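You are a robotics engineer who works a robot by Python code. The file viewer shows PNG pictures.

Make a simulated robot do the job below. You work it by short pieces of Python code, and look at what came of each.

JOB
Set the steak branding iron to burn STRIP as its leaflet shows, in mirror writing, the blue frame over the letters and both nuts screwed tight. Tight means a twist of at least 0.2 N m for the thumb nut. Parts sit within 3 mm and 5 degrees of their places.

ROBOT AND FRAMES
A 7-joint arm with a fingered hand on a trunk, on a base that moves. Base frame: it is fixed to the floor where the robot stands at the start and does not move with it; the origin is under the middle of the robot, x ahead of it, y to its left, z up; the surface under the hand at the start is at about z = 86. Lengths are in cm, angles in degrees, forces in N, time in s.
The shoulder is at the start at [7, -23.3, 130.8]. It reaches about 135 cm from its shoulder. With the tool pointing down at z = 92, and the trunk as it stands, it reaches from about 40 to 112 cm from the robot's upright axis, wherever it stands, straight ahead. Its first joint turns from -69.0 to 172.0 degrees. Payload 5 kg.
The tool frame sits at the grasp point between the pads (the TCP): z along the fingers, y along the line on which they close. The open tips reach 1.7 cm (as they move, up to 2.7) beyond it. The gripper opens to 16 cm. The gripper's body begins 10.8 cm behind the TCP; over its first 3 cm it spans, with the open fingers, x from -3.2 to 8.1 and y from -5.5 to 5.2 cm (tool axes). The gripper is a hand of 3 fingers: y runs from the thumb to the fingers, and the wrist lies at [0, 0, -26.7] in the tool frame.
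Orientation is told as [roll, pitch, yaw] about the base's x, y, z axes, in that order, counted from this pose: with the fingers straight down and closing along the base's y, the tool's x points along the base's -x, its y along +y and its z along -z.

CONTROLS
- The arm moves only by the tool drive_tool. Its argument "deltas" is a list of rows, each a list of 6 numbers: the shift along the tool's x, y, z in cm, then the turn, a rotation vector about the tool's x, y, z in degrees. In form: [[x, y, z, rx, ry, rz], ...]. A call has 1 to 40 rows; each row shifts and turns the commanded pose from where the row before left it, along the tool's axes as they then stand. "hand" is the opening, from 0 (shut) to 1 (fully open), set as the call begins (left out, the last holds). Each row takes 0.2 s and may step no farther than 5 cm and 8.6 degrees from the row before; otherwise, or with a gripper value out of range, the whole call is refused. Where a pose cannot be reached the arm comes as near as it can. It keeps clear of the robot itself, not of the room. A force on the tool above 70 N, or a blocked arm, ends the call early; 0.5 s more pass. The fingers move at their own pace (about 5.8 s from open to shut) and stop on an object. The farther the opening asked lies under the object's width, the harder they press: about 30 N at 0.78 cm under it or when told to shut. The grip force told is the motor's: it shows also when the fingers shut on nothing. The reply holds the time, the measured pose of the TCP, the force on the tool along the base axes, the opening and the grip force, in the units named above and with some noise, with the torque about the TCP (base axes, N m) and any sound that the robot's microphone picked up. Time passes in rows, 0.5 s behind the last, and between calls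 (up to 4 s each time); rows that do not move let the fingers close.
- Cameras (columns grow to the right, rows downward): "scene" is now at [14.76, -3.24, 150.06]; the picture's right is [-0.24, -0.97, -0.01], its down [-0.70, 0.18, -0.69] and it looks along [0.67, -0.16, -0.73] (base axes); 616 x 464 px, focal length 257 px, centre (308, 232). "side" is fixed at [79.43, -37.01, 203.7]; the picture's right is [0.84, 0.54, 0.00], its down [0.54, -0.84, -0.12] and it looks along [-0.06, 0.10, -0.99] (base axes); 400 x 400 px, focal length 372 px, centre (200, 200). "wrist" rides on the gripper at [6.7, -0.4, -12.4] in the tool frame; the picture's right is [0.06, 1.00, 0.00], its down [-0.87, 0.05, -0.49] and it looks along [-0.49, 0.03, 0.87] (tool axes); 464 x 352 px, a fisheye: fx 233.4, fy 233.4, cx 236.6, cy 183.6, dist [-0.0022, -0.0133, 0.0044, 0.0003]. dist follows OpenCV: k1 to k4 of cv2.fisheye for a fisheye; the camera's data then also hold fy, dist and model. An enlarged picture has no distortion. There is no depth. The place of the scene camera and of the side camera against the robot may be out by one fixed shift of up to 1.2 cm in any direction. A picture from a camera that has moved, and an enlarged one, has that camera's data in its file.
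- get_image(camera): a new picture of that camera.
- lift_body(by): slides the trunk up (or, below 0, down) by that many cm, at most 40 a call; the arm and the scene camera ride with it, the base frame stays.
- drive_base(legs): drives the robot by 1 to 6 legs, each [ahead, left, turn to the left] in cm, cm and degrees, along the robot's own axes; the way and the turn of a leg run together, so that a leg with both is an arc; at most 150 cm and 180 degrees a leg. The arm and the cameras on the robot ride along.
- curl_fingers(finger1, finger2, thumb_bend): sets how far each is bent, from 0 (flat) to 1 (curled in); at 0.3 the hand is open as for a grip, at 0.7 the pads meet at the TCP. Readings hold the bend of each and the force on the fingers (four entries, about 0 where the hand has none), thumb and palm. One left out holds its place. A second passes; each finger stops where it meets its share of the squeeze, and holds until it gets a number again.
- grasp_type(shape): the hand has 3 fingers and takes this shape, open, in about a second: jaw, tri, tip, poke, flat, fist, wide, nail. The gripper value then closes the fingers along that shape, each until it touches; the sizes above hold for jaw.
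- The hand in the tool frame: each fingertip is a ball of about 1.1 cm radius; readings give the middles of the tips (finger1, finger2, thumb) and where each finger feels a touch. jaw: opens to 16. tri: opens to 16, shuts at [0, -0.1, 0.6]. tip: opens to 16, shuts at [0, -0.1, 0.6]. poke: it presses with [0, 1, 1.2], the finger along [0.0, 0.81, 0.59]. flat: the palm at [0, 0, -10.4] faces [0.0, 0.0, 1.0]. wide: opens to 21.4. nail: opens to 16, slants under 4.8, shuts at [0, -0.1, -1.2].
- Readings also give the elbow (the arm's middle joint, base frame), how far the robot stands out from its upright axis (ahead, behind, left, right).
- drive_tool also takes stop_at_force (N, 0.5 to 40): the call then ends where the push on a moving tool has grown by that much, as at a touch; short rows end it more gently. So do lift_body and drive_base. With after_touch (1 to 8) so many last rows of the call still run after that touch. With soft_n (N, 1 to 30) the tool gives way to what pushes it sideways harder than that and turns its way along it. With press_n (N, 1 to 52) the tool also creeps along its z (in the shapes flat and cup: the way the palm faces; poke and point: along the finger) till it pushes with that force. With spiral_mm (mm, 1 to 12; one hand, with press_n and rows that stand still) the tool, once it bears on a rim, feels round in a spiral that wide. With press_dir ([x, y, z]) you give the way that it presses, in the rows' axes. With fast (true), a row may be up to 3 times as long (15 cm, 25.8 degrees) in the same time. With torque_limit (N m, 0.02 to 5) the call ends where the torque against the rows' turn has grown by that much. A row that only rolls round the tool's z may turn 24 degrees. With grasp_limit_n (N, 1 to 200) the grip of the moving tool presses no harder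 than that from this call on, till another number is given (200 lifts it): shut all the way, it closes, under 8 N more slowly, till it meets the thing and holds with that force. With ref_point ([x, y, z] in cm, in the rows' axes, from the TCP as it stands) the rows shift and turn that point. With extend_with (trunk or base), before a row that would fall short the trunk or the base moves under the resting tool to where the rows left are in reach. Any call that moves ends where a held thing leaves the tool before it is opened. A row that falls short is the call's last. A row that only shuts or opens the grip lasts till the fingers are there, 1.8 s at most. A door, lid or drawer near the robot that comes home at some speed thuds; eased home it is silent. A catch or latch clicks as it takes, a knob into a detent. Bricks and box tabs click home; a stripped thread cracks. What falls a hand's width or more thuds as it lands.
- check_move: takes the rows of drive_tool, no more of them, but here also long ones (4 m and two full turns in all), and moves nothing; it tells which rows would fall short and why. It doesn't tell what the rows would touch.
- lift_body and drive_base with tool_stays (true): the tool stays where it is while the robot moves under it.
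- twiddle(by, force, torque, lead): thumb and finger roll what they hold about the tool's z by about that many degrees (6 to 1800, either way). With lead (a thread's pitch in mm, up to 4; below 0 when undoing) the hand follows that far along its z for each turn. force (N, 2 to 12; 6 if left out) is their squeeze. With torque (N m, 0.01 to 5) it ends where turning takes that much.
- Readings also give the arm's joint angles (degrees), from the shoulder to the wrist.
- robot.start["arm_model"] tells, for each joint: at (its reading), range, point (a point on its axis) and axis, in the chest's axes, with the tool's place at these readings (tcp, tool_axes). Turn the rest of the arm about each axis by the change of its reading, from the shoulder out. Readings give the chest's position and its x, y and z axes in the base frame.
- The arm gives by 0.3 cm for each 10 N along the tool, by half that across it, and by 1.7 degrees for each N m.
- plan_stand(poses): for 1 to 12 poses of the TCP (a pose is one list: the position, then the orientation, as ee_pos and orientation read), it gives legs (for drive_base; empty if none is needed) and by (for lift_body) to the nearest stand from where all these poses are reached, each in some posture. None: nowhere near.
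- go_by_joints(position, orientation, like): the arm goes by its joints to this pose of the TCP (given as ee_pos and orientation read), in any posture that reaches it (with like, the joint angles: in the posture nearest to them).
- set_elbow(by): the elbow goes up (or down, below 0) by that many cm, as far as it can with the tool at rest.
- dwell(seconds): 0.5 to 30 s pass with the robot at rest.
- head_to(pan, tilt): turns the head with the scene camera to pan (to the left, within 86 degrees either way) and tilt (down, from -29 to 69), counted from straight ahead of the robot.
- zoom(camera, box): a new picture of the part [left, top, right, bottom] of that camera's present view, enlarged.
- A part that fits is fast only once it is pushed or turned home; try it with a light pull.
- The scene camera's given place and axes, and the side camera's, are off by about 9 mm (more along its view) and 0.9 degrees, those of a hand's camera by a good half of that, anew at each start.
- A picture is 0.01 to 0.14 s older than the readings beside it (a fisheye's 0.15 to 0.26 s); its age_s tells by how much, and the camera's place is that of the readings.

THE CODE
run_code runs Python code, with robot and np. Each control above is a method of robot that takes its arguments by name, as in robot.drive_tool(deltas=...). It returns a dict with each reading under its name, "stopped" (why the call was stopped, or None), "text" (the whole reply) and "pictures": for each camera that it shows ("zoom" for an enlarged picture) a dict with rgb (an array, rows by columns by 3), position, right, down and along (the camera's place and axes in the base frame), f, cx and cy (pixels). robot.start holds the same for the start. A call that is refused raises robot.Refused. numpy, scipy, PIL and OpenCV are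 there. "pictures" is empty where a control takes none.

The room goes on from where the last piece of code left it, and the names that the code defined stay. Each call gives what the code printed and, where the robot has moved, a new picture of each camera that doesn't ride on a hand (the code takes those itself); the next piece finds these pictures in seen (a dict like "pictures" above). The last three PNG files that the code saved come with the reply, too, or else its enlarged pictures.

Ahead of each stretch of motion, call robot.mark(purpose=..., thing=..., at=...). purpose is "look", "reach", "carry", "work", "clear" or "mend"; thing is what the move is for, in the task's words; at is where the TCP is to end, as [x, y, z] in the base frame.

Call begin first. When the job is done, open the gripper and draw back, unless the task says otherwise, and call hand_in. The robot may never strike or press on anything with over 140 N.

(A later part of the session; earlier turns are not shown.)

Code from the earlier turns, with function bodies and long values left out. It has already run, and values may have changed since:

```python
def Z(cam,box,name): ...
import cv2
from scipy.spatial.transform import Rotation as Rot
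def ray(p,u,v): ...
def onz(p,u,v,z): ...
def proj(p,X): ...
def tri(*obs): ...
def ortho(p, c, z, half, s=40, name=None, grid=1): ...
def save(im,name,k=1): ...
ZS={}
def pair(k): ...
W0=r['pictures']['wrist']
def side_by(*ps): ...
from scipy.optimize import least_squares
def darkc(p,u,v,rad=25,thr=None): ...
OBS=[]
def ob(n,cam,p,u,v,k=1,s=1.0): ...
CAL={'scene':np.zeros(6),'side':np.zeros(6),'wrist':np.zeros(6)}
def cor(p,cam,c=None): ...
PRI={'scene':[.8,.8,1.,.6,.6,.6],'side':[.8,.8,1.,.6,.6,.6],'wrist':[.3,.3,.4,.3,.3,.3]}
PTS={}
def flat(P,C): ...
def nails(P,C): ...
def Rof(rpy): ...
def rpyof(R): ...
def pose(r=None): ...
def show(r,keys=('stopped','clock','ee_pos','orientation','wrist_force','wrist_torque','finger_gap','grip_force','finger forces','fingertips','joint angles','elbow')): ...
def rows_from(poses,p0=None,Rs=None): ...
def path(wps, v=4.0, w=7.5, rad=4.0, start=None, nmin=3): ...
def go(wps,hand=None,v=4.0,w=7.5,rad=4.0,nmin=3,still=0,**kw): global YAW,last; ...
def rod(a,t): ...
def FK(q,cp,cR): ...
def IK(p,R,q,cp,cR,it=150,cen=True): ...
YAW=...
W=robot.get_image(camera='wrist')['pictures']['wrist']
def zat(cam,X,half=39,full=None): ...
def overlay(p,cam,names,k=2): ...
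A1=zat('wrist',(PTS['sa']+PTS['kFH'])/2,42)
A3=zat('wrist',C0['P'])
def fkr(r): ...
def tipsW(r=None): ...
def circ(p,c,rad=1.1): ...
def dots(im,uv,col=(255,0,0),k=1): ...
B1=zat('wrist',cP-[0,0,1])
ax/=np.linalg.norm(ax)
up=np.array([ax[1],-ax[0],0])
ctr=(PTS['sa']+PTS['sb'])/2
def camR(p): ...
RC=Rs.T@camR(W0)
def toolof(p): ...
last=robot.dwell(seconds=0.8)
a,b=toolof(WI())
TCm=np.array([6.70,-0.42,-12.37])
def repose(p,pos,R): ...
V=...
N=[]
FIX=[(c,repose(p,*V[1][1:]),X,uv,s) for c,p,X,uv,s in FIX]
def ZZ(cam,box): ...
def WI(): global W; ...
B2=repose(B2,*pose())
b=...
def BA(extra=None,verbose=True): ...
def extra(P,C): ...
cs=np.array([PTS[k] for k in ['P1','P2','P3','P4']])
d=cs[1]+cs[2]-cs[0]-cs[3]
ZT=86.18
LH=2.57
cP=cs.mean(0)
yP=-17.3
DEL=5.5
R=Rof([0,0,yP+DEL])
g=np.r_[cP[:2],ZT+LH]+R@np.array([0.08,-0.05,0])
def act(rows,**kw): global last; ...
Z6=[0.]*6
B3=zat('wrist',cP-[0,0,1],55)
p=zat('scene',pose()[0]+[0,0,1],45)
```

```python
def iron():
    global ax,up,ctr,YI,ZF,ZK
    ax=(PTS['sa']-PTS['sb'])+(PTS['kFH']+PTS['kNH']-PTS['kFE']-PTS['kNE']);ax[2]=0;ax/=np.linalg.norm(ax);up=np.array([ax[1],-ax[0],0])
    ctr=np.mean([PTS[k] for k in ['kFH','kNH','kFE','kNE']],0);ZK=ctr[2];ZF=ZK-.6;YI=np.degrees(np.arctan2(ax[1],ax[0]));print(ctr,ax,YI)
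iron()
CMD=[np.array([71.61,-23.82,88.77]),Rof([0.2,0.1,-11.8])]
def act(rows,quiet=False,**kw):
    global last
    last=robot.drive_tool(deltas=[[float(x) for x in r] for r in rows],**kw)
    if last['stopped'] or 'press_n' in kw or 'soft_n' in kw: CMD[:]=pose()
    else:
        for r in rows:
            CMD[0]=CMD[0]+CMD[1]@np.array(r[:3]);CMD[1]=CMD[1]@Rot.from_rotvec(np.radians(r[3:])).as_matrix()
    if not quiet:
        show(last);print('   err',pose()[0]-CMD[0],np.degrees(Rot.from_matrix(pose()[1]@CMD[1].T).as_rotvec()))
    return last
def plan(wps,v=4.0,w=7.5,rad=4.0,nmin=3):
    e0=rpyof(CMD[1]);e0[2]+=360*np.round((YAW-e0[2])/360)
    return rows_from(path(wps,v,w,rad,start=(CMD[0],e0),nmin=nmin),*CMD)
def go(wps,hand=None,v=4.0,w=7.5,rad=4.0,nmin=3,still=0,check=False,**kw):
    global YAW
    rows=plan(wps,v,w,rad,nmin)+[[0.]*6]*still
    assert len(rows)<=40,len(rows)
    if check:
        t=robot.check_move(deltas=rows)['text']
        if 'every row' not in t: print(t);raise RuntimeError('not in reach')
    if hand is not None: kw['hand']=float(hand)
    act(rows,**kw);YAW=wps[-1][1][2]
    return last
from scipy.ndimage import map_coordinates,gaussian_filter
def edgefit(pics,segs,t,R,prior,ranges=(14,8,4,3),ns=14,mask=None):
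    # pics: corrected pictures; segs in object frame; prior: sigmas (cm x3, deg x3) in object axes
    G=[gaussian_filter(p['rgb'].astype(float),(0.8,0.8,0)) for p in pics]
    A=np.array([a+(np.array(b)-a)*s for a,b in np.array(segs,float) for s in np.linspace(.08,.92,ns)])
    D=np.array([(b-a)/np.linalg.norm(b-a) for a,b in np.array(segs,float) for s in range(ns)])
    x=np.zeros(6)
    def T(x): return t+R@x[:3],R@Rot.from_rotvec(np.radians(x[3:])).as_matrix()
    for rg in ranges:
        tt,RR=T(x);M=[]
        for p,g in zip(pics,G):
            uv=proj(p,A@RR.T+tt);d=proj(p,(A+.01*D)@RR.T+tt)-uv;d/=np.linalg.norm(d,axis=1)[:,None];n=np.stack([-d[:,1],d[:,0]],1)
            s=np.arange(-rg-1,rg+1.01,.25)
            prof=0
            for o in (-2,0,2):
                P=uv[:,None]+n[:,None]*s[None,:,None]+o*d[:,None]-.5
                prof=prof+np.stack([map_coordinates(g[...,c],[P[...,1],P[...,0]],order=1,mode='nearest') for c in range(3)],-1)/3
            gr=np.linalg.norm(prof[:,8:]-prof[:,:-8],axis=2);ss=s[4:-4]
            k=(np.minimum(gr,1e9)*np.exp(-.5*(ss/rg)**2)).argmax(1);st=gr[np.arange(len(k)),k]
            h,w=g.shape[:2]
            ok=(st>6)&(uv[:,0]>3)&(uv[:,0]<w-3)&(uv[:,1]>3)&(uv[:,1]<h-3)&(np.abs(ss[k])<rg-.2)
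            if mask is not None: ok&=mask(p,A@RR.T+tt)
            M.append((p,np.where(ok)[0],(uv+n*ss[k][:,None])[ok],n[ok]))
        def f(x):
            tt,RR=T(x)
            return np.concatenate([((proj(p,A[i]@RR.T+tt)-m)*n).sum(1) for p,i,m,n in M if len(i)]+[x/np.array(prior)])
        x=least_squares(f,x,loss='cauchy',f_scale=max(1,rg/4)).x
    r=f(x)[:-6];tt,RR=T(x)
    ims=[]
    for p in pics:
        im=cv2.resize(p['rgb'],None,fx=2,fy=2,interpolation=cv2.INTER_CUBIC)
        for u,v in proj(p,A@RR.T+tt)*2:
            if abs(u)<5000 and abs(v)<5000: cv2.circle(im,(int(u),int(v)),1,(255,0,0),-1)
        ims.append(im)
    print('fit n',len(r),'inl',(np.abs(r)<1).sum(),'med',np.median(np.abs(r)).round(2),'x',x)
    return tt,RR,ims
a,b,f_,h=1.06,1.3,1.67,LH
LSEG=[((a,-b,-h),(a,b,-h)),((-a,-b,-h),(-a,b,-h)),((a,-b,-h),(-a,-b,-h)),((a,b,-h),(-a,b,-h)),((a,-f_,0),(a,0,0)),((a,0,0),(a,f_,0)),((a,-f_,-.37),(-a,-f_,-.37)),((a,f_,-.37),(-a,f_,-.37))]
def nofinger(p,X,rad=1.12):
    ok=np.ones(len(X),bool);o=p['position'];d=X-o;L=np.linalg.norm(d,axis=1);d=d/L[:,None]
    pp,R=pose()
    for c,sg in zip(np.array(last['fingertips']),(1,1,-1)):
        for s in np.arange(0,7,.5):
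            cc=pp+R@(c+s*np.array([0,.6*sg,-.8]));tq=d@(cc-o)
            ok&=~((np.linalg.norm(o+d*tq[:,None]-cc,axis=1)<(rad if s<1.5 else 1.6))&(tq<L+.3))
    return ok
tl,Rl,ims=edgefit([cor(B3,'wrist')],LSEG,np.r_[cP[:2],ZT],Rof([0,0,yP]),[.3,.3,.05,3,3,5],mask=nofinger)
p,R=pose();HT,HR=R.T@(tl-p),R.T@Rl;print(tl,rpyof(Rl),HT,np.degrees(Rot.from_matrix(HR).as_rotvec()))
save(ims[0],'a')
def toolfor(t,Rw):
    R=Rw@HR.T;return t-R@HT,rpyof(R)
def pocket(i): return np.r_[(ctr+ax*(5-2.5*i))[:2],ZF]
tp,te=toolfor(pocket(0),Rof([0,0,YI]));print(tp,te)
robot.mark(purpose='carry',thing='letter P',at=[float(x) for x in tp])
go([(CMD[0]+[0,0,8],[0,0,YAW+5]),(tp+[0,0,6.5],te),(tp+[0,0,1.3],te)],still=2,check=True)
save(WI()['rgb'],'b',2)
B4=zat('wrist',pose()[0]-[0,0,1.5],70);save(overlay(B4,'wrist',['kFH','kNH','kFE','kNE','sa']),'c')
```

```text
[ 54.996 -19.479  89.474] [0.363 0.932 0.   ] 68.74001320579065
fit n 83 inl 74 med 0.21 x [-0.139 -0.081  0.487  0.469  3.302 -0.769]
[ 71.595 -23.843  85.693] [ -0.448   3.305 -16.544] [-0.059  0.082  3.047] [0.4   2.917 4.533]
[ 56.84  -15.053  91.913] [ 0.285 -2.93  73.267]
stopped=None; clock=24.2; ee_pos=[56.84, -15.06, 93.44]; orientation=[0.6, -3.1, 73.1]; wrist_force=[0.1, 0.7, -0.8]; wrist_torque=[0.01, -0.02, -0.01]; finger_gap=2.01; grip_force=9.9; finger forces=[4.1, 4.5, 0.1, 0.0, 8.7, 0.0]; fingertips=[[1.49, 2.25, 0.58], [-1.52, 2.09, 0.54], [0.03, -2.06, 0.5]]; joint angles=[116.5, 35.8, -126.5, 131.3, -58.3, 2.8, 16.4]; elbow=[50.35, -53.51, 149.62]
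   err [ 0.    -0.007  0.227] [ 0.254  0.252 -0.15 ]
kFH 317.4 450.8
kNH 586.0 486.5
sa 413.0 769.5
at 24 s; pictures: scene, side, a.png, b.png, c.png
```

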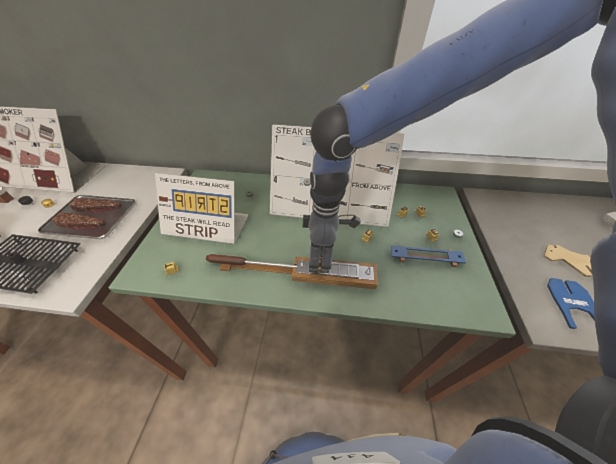

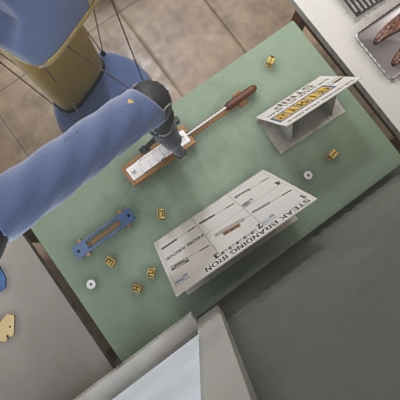

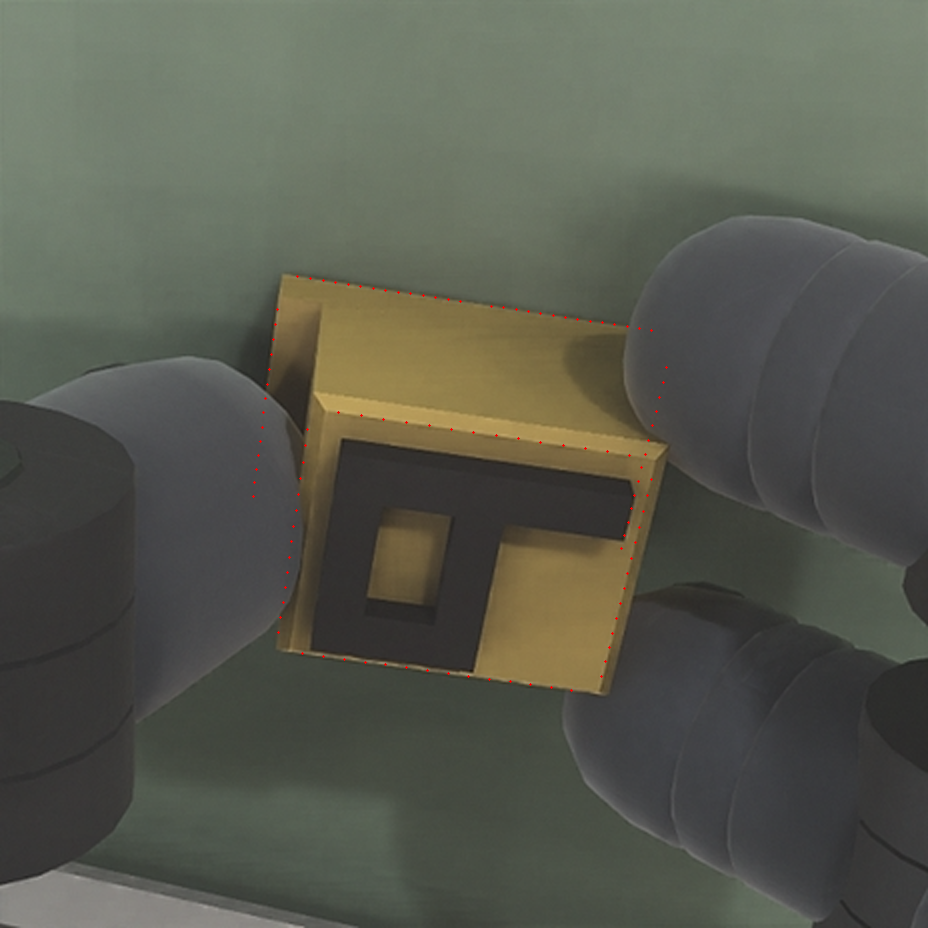

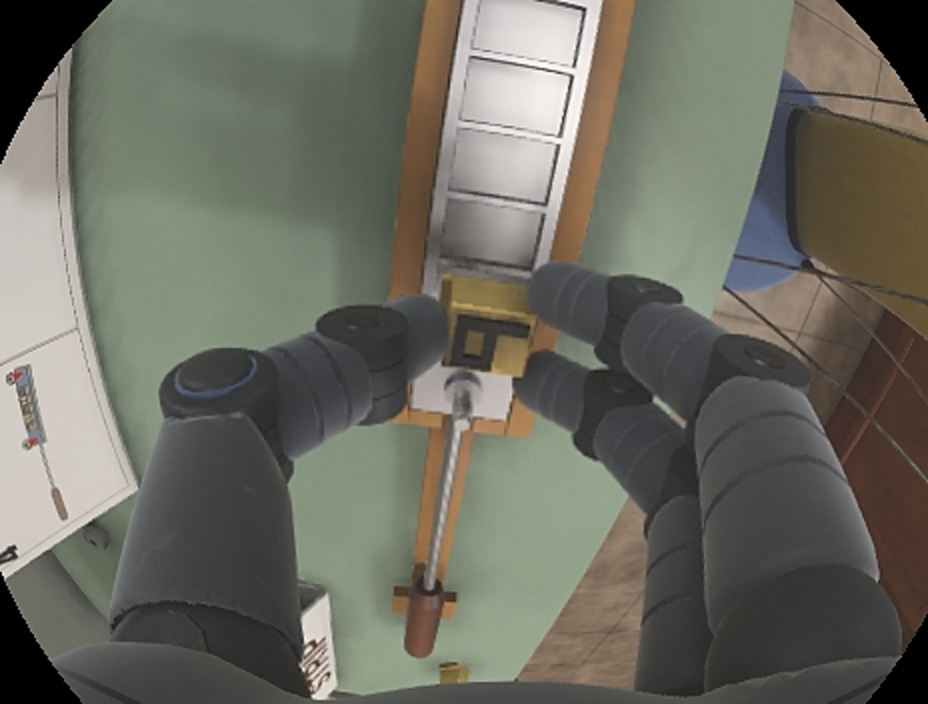

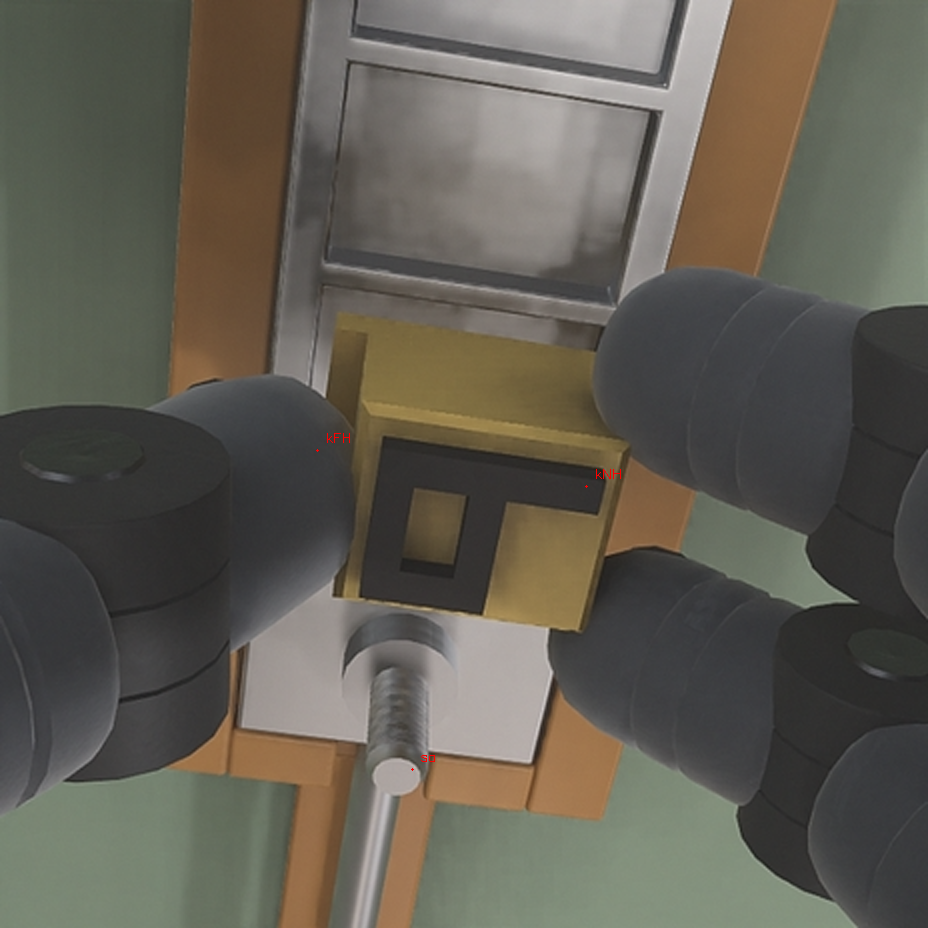

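```python
for n,uv in dict(sa=(396,776),pFH=(240,729),pNH=(531,763),k1F=(323,285),k2F=(325,261),k3F=(348,61),k3N=(663,112),k4N=(668,87)).items(): ob(n,'wrist',B4,*uv,2)
for n,uv in dict(k1F=(149,586),k2F=(135,583),k3F=(15,561),k3N=(64,309),k4N=(50,306)).items(): ob(n,'wrist',repose(A1,*V[1][1:]),*uv,2)
extra0=extra
def extra(P,C): return extra0(P,C)+[(P[k][2]-P['kFH'][2])/.02 for k in ['k1F','k2F','k3F','k3N','k4N']]
BA(extra);iron()
cs=np.array([PTS[k] for k in ['P1','P2','P3','P4']]);print(cs.mean(0),np.linalg.norm(cs-np.roll(cs,1,0),axis=1),np.linalg.norm(PTS['Pb']-PTS['P5']),PTS['Pb'],PTS['P6'])
for k in ['kFH','kNH','kFE','kNE','sa','sb','k1F','k2F','k3F','k3N','k4N','pFH','pNH']: print(k,np.array([(PTS[k]-ctr)@ax,(PTS[k]-ctr)@up,PTS[k][2]]))
def pnp(obs,t,R,prior):
    # obs: (corrected pic, model point, u, v)
    def T(x): return t+R@x[:3],R@Rot.from_rotvec(np.radians(x[3:])).as_matrix()
    def f(x):
        tt,RR=T(x);return np.concatenate([proj(p,RR@np.array(m)+tt)[0]-[u,v] for p,m,u,v in obs]+[x/np.array(prior)])
    s=least_squares(f,np.zeros(6));print('pnp res',s.fun[:-6].round(1));return T(s.x)
B5=zat('wrist',pose()[0]-[0,0,1.2],39);save(B5['rgb'],'a',2)
p=zat('scene',pose()[0]-[0,0,1.5],30);save(p['rgb'],'b',1.5)
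p=zat('side',pose()[0]-[0,0,1.5],25);save(p['rgb'],'c',1.5)
```

```text
rms 0.37191874384349205 {'scene': array([-1.241, -0.875,  0.181, -0.619,  0.059,  0.409]), 'side': array([ 0.573, -0.303,  0.038, -0.02 ,  0.714,  0.166]), 'wrist': array([-0.3  ,  0.496,  0.347,  0.354, -0.09 , -0.679])}
  view [ 44.92 -61.61 126.69] [ 0.007 -0.001 -0.004  0.008  0.051 -0.058]
  view [ 55.23 -22.26 105.42] [ 0.031 -0.011  0.009  0.043  0.098 -0.024]
  view [ 59.46 -23.49 117.37] [-0.001  0.008  0.005  0.009 -0.033  0.033]
  view [ 64.72 -21.95 104.84] [-0.005  0.023  0.    -0.042 -0.016  0.032]
[ 55.075 -19.425  89.482] [0.365 0.931 0.   ] 68.61484128284916
[ 71.55  -23.7    88.725] [2.133 2.6   2.12  2.588] 3.337348401284526 [ 70.041 -24.975  86.18 ] [ 71.117 -21.791  86.514]
kFH [ 6.135  1.706 89.477]
kNH [ 6.112 -1.709 89.478]
kFE [-6.129  1.71  89.486]
kNE [-6.118 -1.707 89.485]
sa [ 9.395  0.004 91.451]
sb [-9.386 -0.001 91.459]
k1F [ 3.893  1.716 89.476]
k2F [ 3.611  1.72  89.476]
k3F [ 1.383  1.73  89.477]
k3N [ 1.374 -1.718 89.477]
k4N [ 1.117 -1.713 89.477]
pFH [10.963  2.166 88.874]
pNH [10.955 -2.176 88.87 ]
at 24 s; pictures: a.png, b.png, c.png
```

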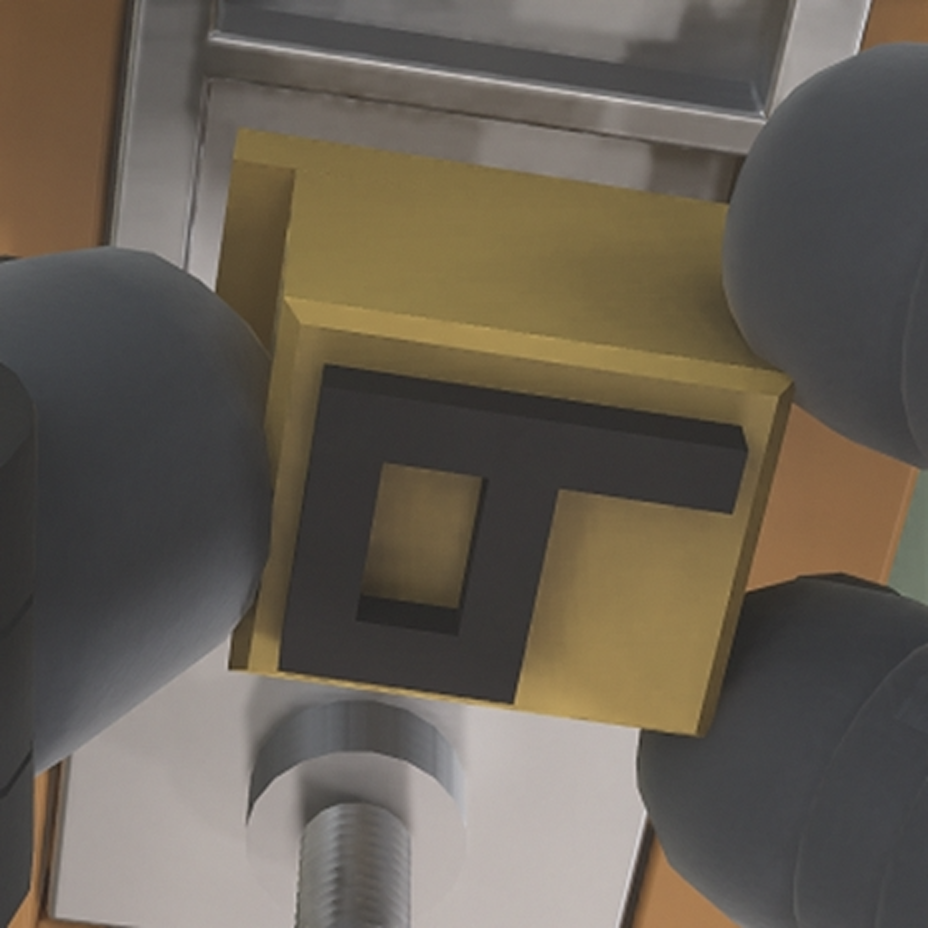

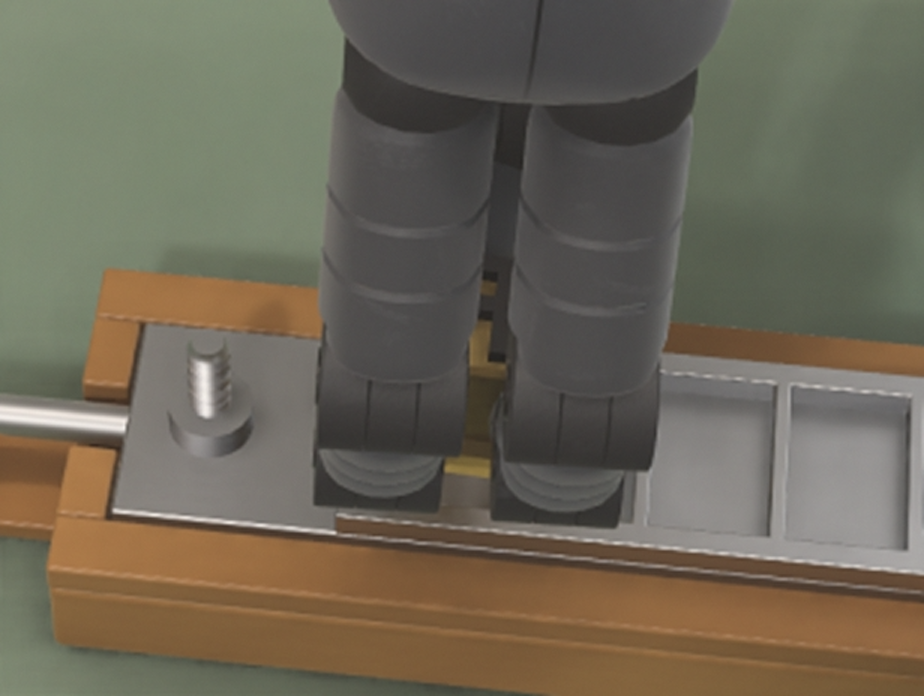

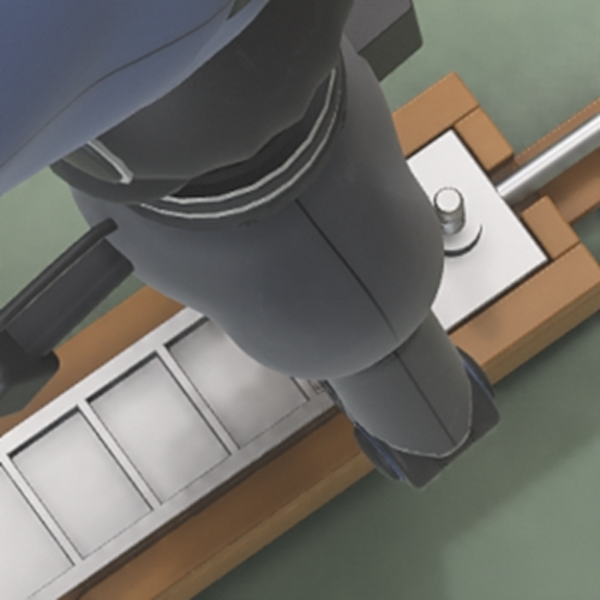

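```python
def LM(d):
    a,b,f,h,hf=d
    return dict(bl=(a,-f,0),br=(a,f,0),fl=(a,-f,-hf),fr=(a,f,-hf),il=(a,-b,-hf),ir=(a,b,-hf),t1=(a,-b,-h),t2=(a,b,-h),t3=(-a,b,-h),t4=(-a,-b,-h),gl=(-a,-f,-hf),gr=(-a,f,-hf))
pk=dict(bl=(228,292),t1=(258,407),t2=(668,440),t3=(627,744),t4=(242,714),br=(692,328),fr=(698,354),fl=(223,313),gl=(210,599),gr=(660,635),il=(274,318),ir=(647,349))
pk3=dict(bl=(347,271),t1=(387,344),t2=(616,364),t3=(587,535),t4=(367,519),br=(621,293),fr=(625,308),fl=(345,285),gl=(331,453))
pks=dict(bl=(368,300),br=(255,297),t1=(363,237),t2=(270,236),t3=(272,182),t4=(361,183),fl=(370,287),fr=(255,284))
def f(x):
    m=LM(x[3:]);R=Rof([0,0,x[2]]);t=np.r_[x[:2],ZT];r=[]
    for p,k,s in ((cor(B2,'wrist'),pk,2),(cor(repose(A3,*V[1][1:]),'wrist'),pk3,2),(cor(ZS['P'][0],'scene'),pks,1)):
        e=np.array([proj(p,R@m[n]+t)[0]-np.array(uv)/s for n,uv in k.items()]);r+=list((e-.8*e.mean(0)).ravel())
    return np.array(r)
s=least_squares(f,[71.5,-23.7,-17,1.06,1.3,1.67,2.55,.4]);print(s.x,np.abs(s.fun).max());DIM=s.x[3:];M=LM(DIM)
def inhand(pic,pk,k=2,t0=None,R0_=None,prior=(1,1,.1,2,3,10)):
    global HT,HR
    p,R=toolof(pic);p=pic['position']-R@TCm;q=cor(pic,'wrist')
    tl,Rl=pnp([(q,M[n],u/k,v/k) for n,(u,v) in pk.items()],p+R@(np.array([0,0,2.56]) if t0 is None else t0),R@(np.eye(3) if R0_ is None else R0_),prior)
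    HT,HR=R.T@(tl-p),R.T@Rl;print('letter',tl,rpyof(Rl),'in hand',HT,np.degrees(Rot.from_matrix(HR).as_rotvec()))
    return tl,Rl
inhand(B3,dict(bl=(283,273),t1=(314,391),t2=(668,445),t3=(609,695),t4=(277,650),il=(324,303)))
tl,Rl=inhand(B5,dict(bl=(238,128),fl=(233,160),il=(295,168),t1=(284,296),t2=(795,372),t3=(711,738),t4=(229,668)))
print((tl-pocket(0))@np.array([ax,up,[0,0,1]]).T, toolfor(pocket(0),Rof([0,0,YI])))
```

```text
[ 71.513 -23.688 -17.286   1.063   1.297   1.662   2.567   0.575] 2.0659047420164653
pnp res [ 0.1  0.3 -0.5  0.3  0.8 -0.4 -0.2  0.3 -0.2  0.  -0.  -0.4]
letter [ 71.526 -23.766  86.055] [ -0.232   0.094 -16.565] in hand [0.027 0.143 2.685] [ 0.313 -0.301  4.566]
pnp res [-0.   0.  -0.4 -0.5  1.1  0.4 -0.8 -0.3  1.2 -0.1 -1.  -0.7 -0.   1.3]
letter [ 56.737 -14.878  90.706] [ 0.412 -3.77  68.422] in hand [0.004 0.123 2.739] [ 0.468 -0.711  4.663]
[-0.16  -0.111  1.825] (array([ 57.049, -14.776,  91.619]), array([ 0.497,  0.691, 73.281]))
at 24 s; pictures: none, as the robot has not moved
```

```python
tl,Rl=inhand(B5,dict(bl=(238,128),fl=(233,160),il=(295,168),t1=(284,296),t2=(795,372),t3=(711,738),t4=(229,668)),prior=(1,1,.01,1,3,10))
tp,te=toolfor(pocket(0),Rof([0,0,YI]));print(tp,te)
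go([(tp+[0,0,.7],te)],v=1.,w=2,still=2)
def held():
    p,R=pose();return p+R@HT,R@HR
def off(i):
    tl,Rl=held();print('letter-pocket (ax,up,z)',(tl-pocket(i))@np.array([ax,up,[0,0,1]]).T,rpyof(Rl)-[0,0,YI])
def pocketview(i,name='a',half=45):
    p=zat('wrist',pocket(i)-ax*1.0+[0,0,1],half);q=cor(p,'wrist');im=cv2.resize(p['rgb'],None,fx=2,fy=2,interpolation=cv2.INTER_CUBIC)
    for j in range(5):
        for sa_ in (-1,1):
            for su in (-1,1):
                u,v=proj(q,pocket(j)+[0,0,.6]+ax*1.12*sa_+up*1.715*su)[0]*2
                if 0<u<928 and 0<v<928: cv2.circle(im,(int(u),int(v)),2,(255,0,0),-1);print('pocket',j,sa_,su,round(u),round(v),end='; ')
    tl,Rl=held()
    for n in M:
        u,v=proj(q,tl+Rl@M[n])[0]*2;cv2.circle(im,(int(u),int(v)),2,(0,80,255),-1);print(n,round(u),round(v),end='; ')
    print();save(im,name);return p
off(0);B6=pocketview(0)
```

```text
pnp res [-0.1 -0.4 -0.9 -1.1  1.  -0.2 -2.5 -1.4  3.1 -0.7  0.9  1.7 -1.4  3. ]
letter [ 56.71  -14.938  90.866] [ 0.856 -4.053 68.589] in hand [0.061 0.133 2.576] [ 0.025 -1.01   4.49 ]
[ 57.059 -14.707  91.456] [ 0.065  1.008 73.105]
stopped=None; clock=25.6; ee_pos=[57.11, -14.76, 92.17]; orientation=[0.3, 0.8, 73.1]; wrist_force=[-0.1, 0.2, -1.7]; wrist_torque=[0.0, -0.02, 0.02]; finger_gap=2.01; grip_force=9.7; finger forces=[4.3, 4.5, 0.0, 0.0, 8.6, 0.0]; fingertips=[[1.49, 2.25, 0.58], [-1.52, 2.09, 0.54], [0.03, -2.06, 0.5]]; joint angles=[115.5, 32.0, -126.7, 129.7, -60.4, 3.4, 18.3]; elbow=[52.17, -50.38, 149.83]
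   err [ 0.051 -0.053  0.014] [ 0.267  0.165 -0.009]
letter-pocket (ax,up,z) [-0.022  0.055  0.714] [ 0.251 -0.189 -0.009]
pocket 0 -1 -1 700 506; pocket 0 -1 1 210 432; pocket 0 1 -1 632 792; pocket 0 1 1 173 727; pocket 1 -1 -1 787 136; pocket 1 -1 1 259 50; pocket 1 1 -1 708 470; pocket 1 1 1 215 395; pocket 2 1 -1 797 94; pocket 2 1 1 264 7; bl 209 441; br 685 514; fl 203 467; fr 696 541; il 258 475; ir 643 533; t1 243 580; t2 679 644; t3 605 954; t4 199 897; gl 166 757; gr 629 823;
at 26 s; pictures: scene, side, a.png
```

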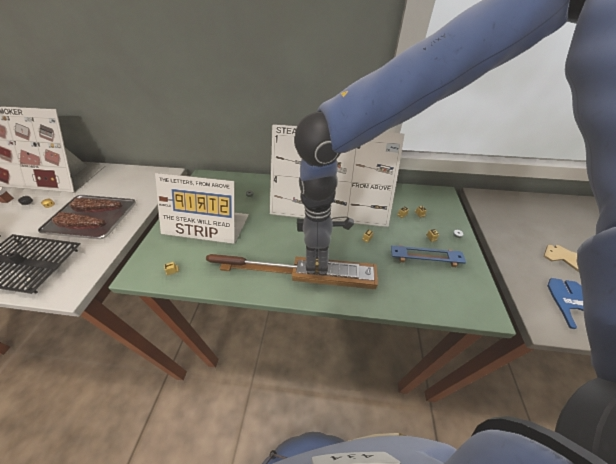

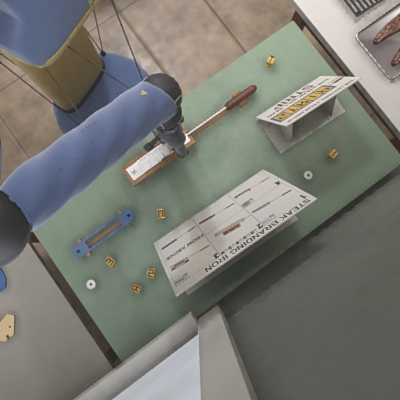

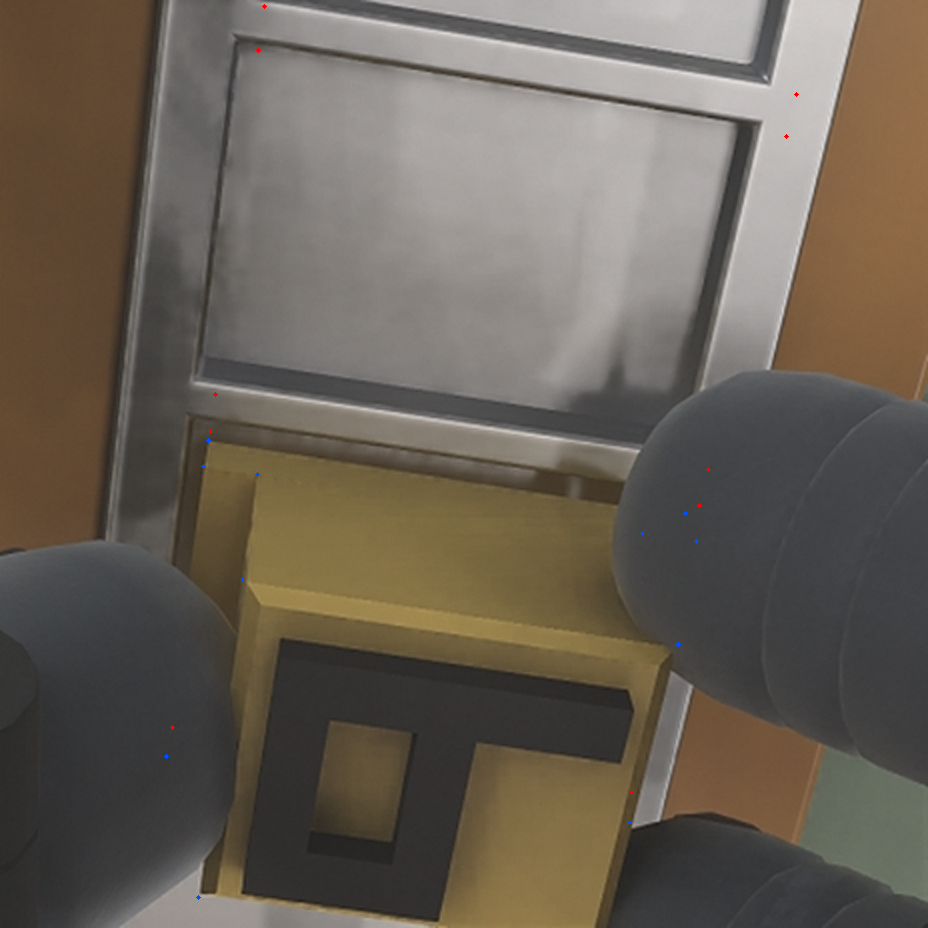

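```python
def pocketfit(pic,i,pk,k=2):
    # pk: {(pocket, side along ax, side along up): (u,v)}; gives pocket i's floor centre in the present readings' frame
    q=cor(pic,'wrist')
    t,R=pnp([(q,((j-i)*2.5-1.12*sa_,-1.715*su,-.6),u/k,v/k) for (j,sa_,su),(u,v) in pk.items()],pocket(i),Rof([0,0,YI]),(.3,.3,.3,.3,.3,.5))
    print('pocket shift',(t-pocket(i))@np.array([ax,up,[0,0,1]]).T,rpyof(R)-[0,0,YI]);return t,R
inhand(B5,dict(bl=(238,128),fl=(233,160),il=(295,168),t1=(284,296),t2=(795,372),t3=(711,738),t4=(229,668)),prior=(1,1,.3,2,3,10))
tk,Rk=pocketfit(B6,0,{(0,-1,1):(189,416),(1,-1,-1):(762,121),(1,-1,1):(234,34),(1,1,1):(194,381),(2,1,-1):(770,81)})
tl,Rl=held();print((tl-tk)@np.array([ax,up,[0,0,1]]).T,rpyof(Rl)-rpyof(Rk))
raw=robot.get_image(camera='wrist')['pictures']['wrist'];print((raw['position']-B6['position'])@np.array([ax,up,[0,0,1]]).T,np.degrees(Rot.from_matrix(camR(raw)@camR(B6).T).as_rotvec()))
```

```text
pnp res [-0.   0.1 -0.4 -0.4  1.1  0.5 -0.6 -0.2  1.  -0.1 -1.2 -1.   0.1  1.1]
letter [ 56.74  -14.871  90.688] [ 0.363 -3.739 68.404] in hand [-0.003  0.122  2.757] [ 0.517 -0.678  4.682]
pnp res [-0.2  0.4 -0.3  0.2  0.5  0.7 -0.5 -0.6  0.5 -0.7]
pocket shift [-0.05   0.163 -0.102] [ 0.02  -0.008  0.009]
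[ 0.089 -0.103  0.635] [-0.275  0.132 -0.206]
[ 0.098 -0.013  0.04 ] [-0.001  0.059 -0.082]
at 26 s; pictures: none, as the robot has not moved
```

```python
def wrow(d,rot=(0,0,0)): return list(CMD[1].T@np.array(d,float))+list(CMD[1].T@np.array(rot,float))
act([wrow(-0.09*ax+0.10*up),Z6])
off(0);B6=pocketview(0)
```

```text
stopped=None; clock=26.1; ee_pos=[57.12, -14.73, 92.11]; orientation=[0.3, 0.8, 73.1]; wrist_force=[-0.4, -0.3, -1.4]; wrist_torque=[0.02, -0.01, -0.01]; finger_gap=2.01; grip_force=10.1; finger forces=[4.1, 4.4, 0.0, 0.0, 8.8, 0.0]; fingertips=[[1.49, 2.25, 0.58], [-1.52, 2.09, 0.54], [0.03, -2.06, 0.5]]; joint angles=[115.4, 32.0, -126.7, 129.7, -60.4, 3.3, 18.2]; elbow=[52.3, -50.26, 149.58]
   err [ 0.001  0.098 -0.046] [ 0.267  0.165 -0.009]
letter-pocket (ax,up,z) [0.071 0.059 0.472] [-0.255  0.124 -0.197]
pocket 0 -1 -1 703 478; pocket 0 -1 1 210 404; pocket 0 1 -1 635 767; pocket 0 1 1 172 702; pocket 1 -1 -1 791 106; pocket 1 -1 1 259 18; pocket 1 1 -1 712 442; pocket 1 1 1 215 366; pocket 2 1 -1 801 63; bl 208 416; br 681 488; fl 204 442; fr 692 516; il 258 450; ir 639 508; t1 246 556; t2 677 620; t3 603 925; t4 201 870; gl 166 729; gr 625 794;
at 26 s; pictures: scene, side, a.png
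```

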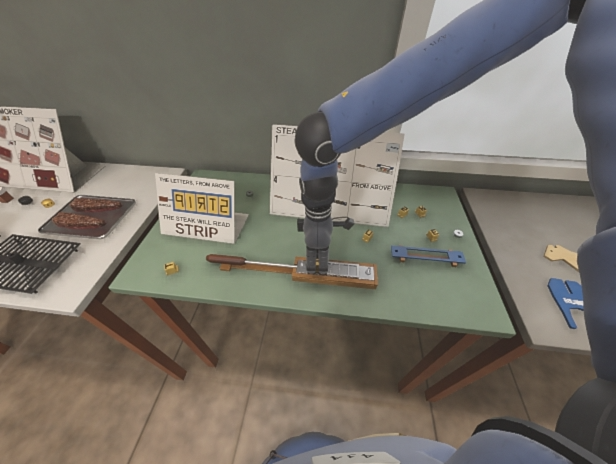

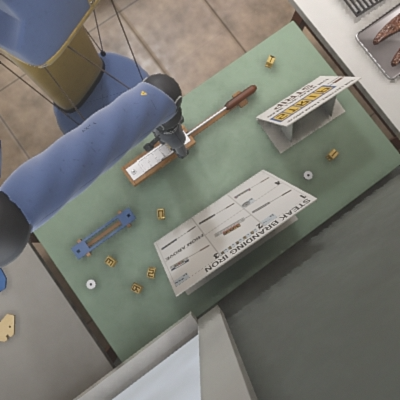

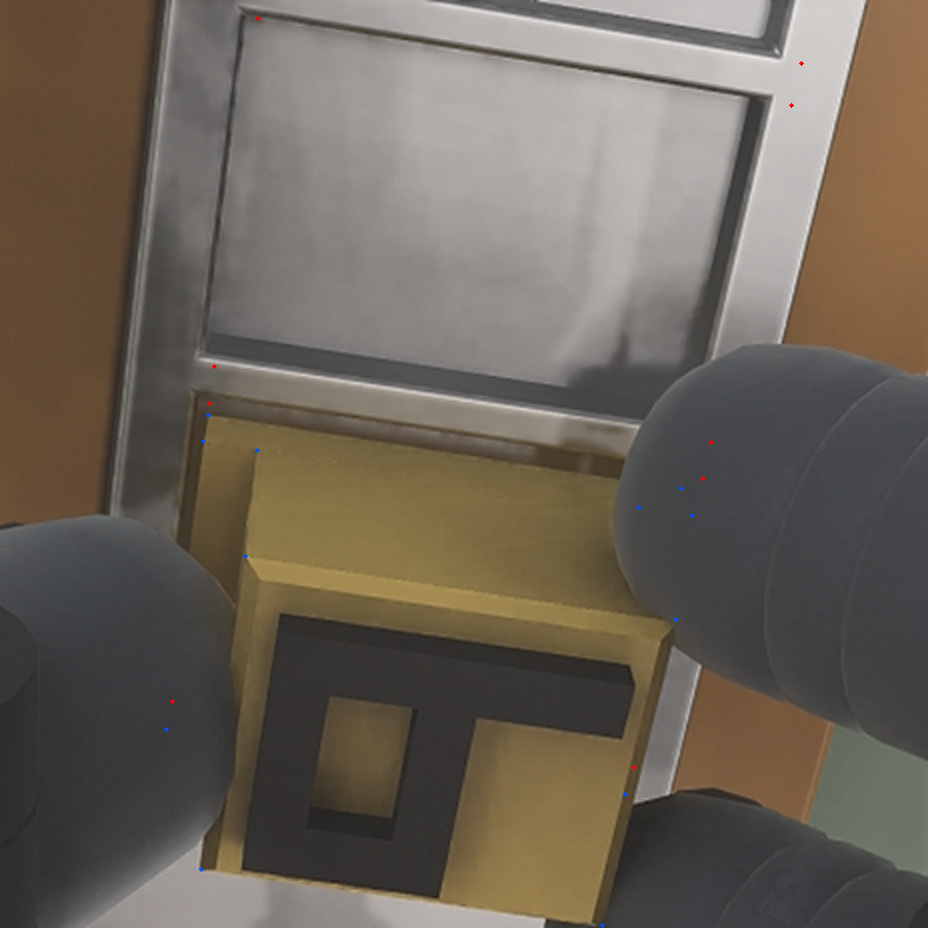

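```python
act([wrow(-0.09*ax+0.05*up),Z6,Z6]+[wrow([0,0,-.12])]*7,stop_at_force=4)
print(last['text'][:300])
off(0);B6=pocketview(0)
```

```text
stopped=stopped in row 10: the force on the tool changed by as much as was asked; the commanded pose now lies on the row's line, as far along as the tool got; clock=28.6; ee_pos=[57.12, -14.91, 91.65]; orientation=[0.3, 0.8, 73.1]; wrist_force=[0.5, -0.3, -0.9]; wrist_torque=[0.0, 0.0, 0.03]; finger_gap=2.05; grip_force=10.5; finger forces=[5.2, 4.7, 0.1, 0.0, 9.3, 0.0]; fingertips=[[1.49, 2.25, 0.58], [-1.52, 2.09, 0.54], [-0.07, -2.11, 0.56]]; joint angles=[114.9, 32.2, -126.8, 129.5, -60.3, 2.8, 17.9]; elbow=[52.7, -50.55, 149.38]
   err [0. 0. 0.] [0. 0. 0.]
clock: 28.6
ee_pos: [57.12, -14.91, 91.65]
orientation: [0.3, 0.8, 73.1]
wrist_force: [0.5, -0.3, -0.9]
wrist_torque: [0.0, 0.0, 0.03]
finger_gap: 2.05
grip_force: 10.5
shape: tip
bend: [0.64, 0.65, 0.66]
finger forces: [5.2, 4.7, 0.1, 0.0, 9.3, 0.0]
fingertips: [[1.49, 2.25, 0.58], [-1.52, 2.09, 0.
letter-pocket (ax,up,z) [-0.096  0.125  0.012] [-0.255  0.124 -0.197]
pocket 0 -1 -1 719 483; pocket 0 -1 1 212 407; pocket 0 1 -1 648 777; pocket 0 1 1 173 710; pocket 1 -1 -1 811 104; pocket 1 -1 1 263 15; pocket 1 1 -1 728 446; pocket 1 1 1 217 369; pocket 2 1 -1 821 61; bl 208 373; br 683 446; fl 203 399; fr 695 474; il 258 408; ir 641 466; t1 246 514; t2 679 579; t3 605 885; t4 201 830; gl 166 688; gr 627 754;
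at 29 s; pictures: scene, side, a.png
```

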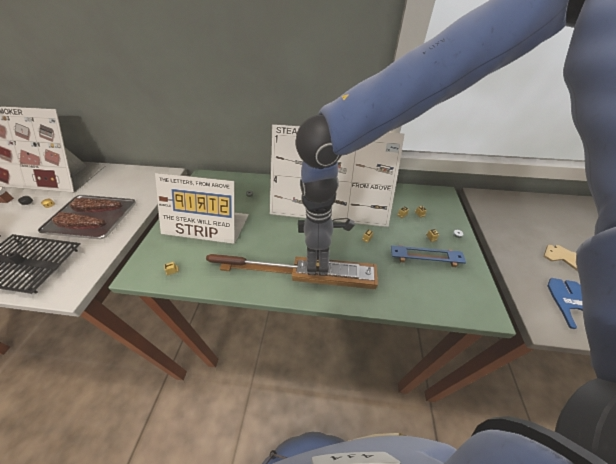

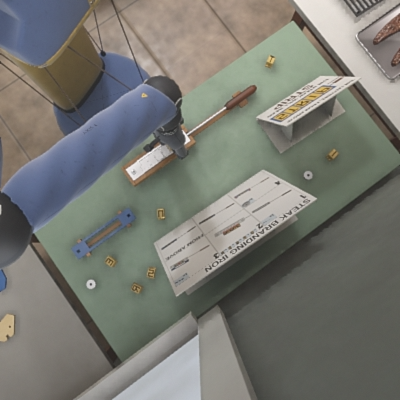

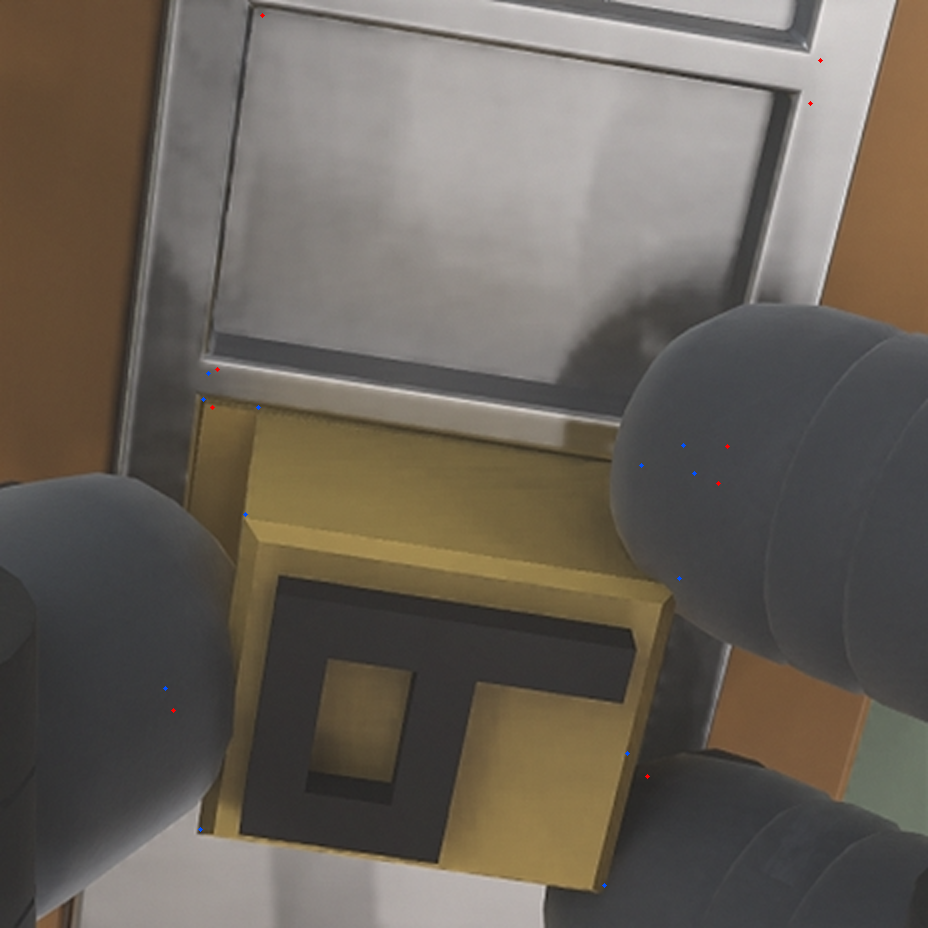

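```python
a,b,f_,h,hf=DIM
BOX=[np.array([(sx*a,sy*f_,z) for sx in(-1,1) for sy in(-1,1) for z in(0,-hf)]),np.array([(sx*a,sy*b,z) for sx in(-1,1) for sy in(-1,1) for z in(0,-h)])]
EP=[];ED=[]
for Bx in BOX:
    for i in range(8):
        for bit in (1,2,4):
            if not i&bit:
                u,v=Bx[i],Bx[i|bit];L=np.linalg.norm(v-u)
                for s in np.arange(.15,L-.1,.12): EP.append(u+(v-u)*s/L);ED.append((v-u)/L)
EP=np.array(EP);ED=np.array(ED)
def silfit(p,t,R,prior=(1,1,.02,.02,.02,10),ranges=(30,14,6,3),fing=True):
    g=gaussian_filter(p['rgb'].astype(float),(0.8,0.8,0));g=g[...,0]-g[...,1]
    x=np.zeros(6)
    def T(x): return t+R@x[:3],R@Rot.from_rotvec(np.radians(x[3:])).as_matrix()
    for rg in ranges:
        tt,RR=T(x);X=EP@RR.T+tt;uv=proj(p,X);d=proj(p,X+.01*ED@RR.T)-uv;d/=np.linalg.norm(d,axis=1)[:,None];n=np.stack([-d[:,1],d[:,0]],1)
        H=[cv2.convexHull(proj(p,Bx@RR.T+tt).astype(np.float32)) for Bx in BOX]
        ins=lambda P:np.array([any(cv2.pointPolygonTest(hh,(float(u),float(v)),False)>=0 for hh in H) for u,v in P])
        i1,i2=ins(uv+.3*n),ins(uv-.3*n);ok=i1!=i2;n[i1]*=-1
        if fing: ok&=nofinger(p,X)
        s=np.arange(-rg-1,rg+1.01,.25);prof=0
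        for o in (-2,0,2):
            P=uv[:,None]+n[:,None]*s[None,:,None]+o*d[:,None]-.5;prof=prof+map_coordinates(g,[P[...,1],P[...,0]],order=1,mode='nearest')/3
        gr=prof[:,:-8]-prof[:,8:];ss=s[4:-4];k=gr.argmax(1);ok&=(gr.max(1)>5)&(np.abs(ss[k])<rg-.2)
        m=(uv+n*ss[k][:,None])[ok];nn=n[ok];w=np.ones(ok.sum())
        def res(x):
            tt,RR=T(x);return ((proj(p,EP[ok]@RR.T+tt)-m)*nn).sum(1)
        for it in range(4):
            x=least_squares(lambda x:np.r_[res(x)*w*.3,x/np.array(prior)],x).x;w=1/np.sqrt(1+(res(x)/max(1,rg/5))**2)
    tt,RR=T(x);r=res(x);im=cv2.resize(p['rgb'],None,fx=2,fy=2,interpolation=cv2.INTER_CUBIC)
    for u,v in proj(p,EP[ok]@RR.T+tt)*2: cv2.circle(im,(int(u),int(v)),1,(255,0,0),-1)
    for u,v in proj(p,BOX[1][1::2]@RR.T+tt)*2: cv2.circle(im,(int(u),int(v)),2,(0,80,255),-1)
    print('sil n',len(r),'inl',(np.abs(r)<1).sum(),tt,rpyof(RR));return tt,RR,im
LP={};ims=[]
for k,c,y in [('I',(101.35,10.2),-10),('R',(71.8,-57.6),-85),('T',(68.5,26.4),-171),('S',(73,-51.4),24),('P',(71.5,-23.7),-17)]:
    t,R,im=silfit(cor(ZS[k][1],'side'),np.r_[c,ZT],Rof([0,0,y]),fing=False,ranges=(24,12,6,3));LP[k]=(t,rpyof(R)[2]);ims.append(im[200:600,200:600])
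save(np.hstack(ims[:4]),'a')
def graspfor(t,yaw,pitch=0):
    e=[0,pitch,yaw+DEL];R=Rof(e);return t+[0,0,LH-.55]+R@np.array([0.03,-0.08,-.55]),e
g,e=graspfor(*LP['I']);print(g,e)
wps=[(CMD[0]+[0,0,8],[0,0,YAW-3]),(np.array([74,-4,111]),[0,0,30]),(np.r_[g[:2]-[2,1],111],e),(g+[0,0,4],e)]
print(robot.check_move(deltas=plan(wps+[(g,e)]))['text'])
```

```text
sil n 126 inl 126 [101.589  10.769  86.18 ] [ -0.     -0.    -11.098]
sil n 125 inl 125 [ 71.928 -57.56   86.18 ] [ -0.      0.    -84.048]
sil n 221 inl 221 [68.549 26.993 86.18 ] [   0.       0.    -170.911]
sil n 76 inl 75 [ 72.986 -51.405  86.18 ] [-0.     0.    22.859]
sil n 123 inl 116 [ 71.51  -23.712  86.18 ] [  0.    -0.   -17.34]
[101.552  10.692  88.75 ] [0, 0, np.float64(-5.598178742927505)]
every row is in reach
fingertips at the last pose, as now bent (base frame): [[100.4, 12.9, 88.1], [103.3, 12.6, 88.1], [101.4, 8.5, 88.2]]
at 29 s; pictures: scene, side, a.png
```

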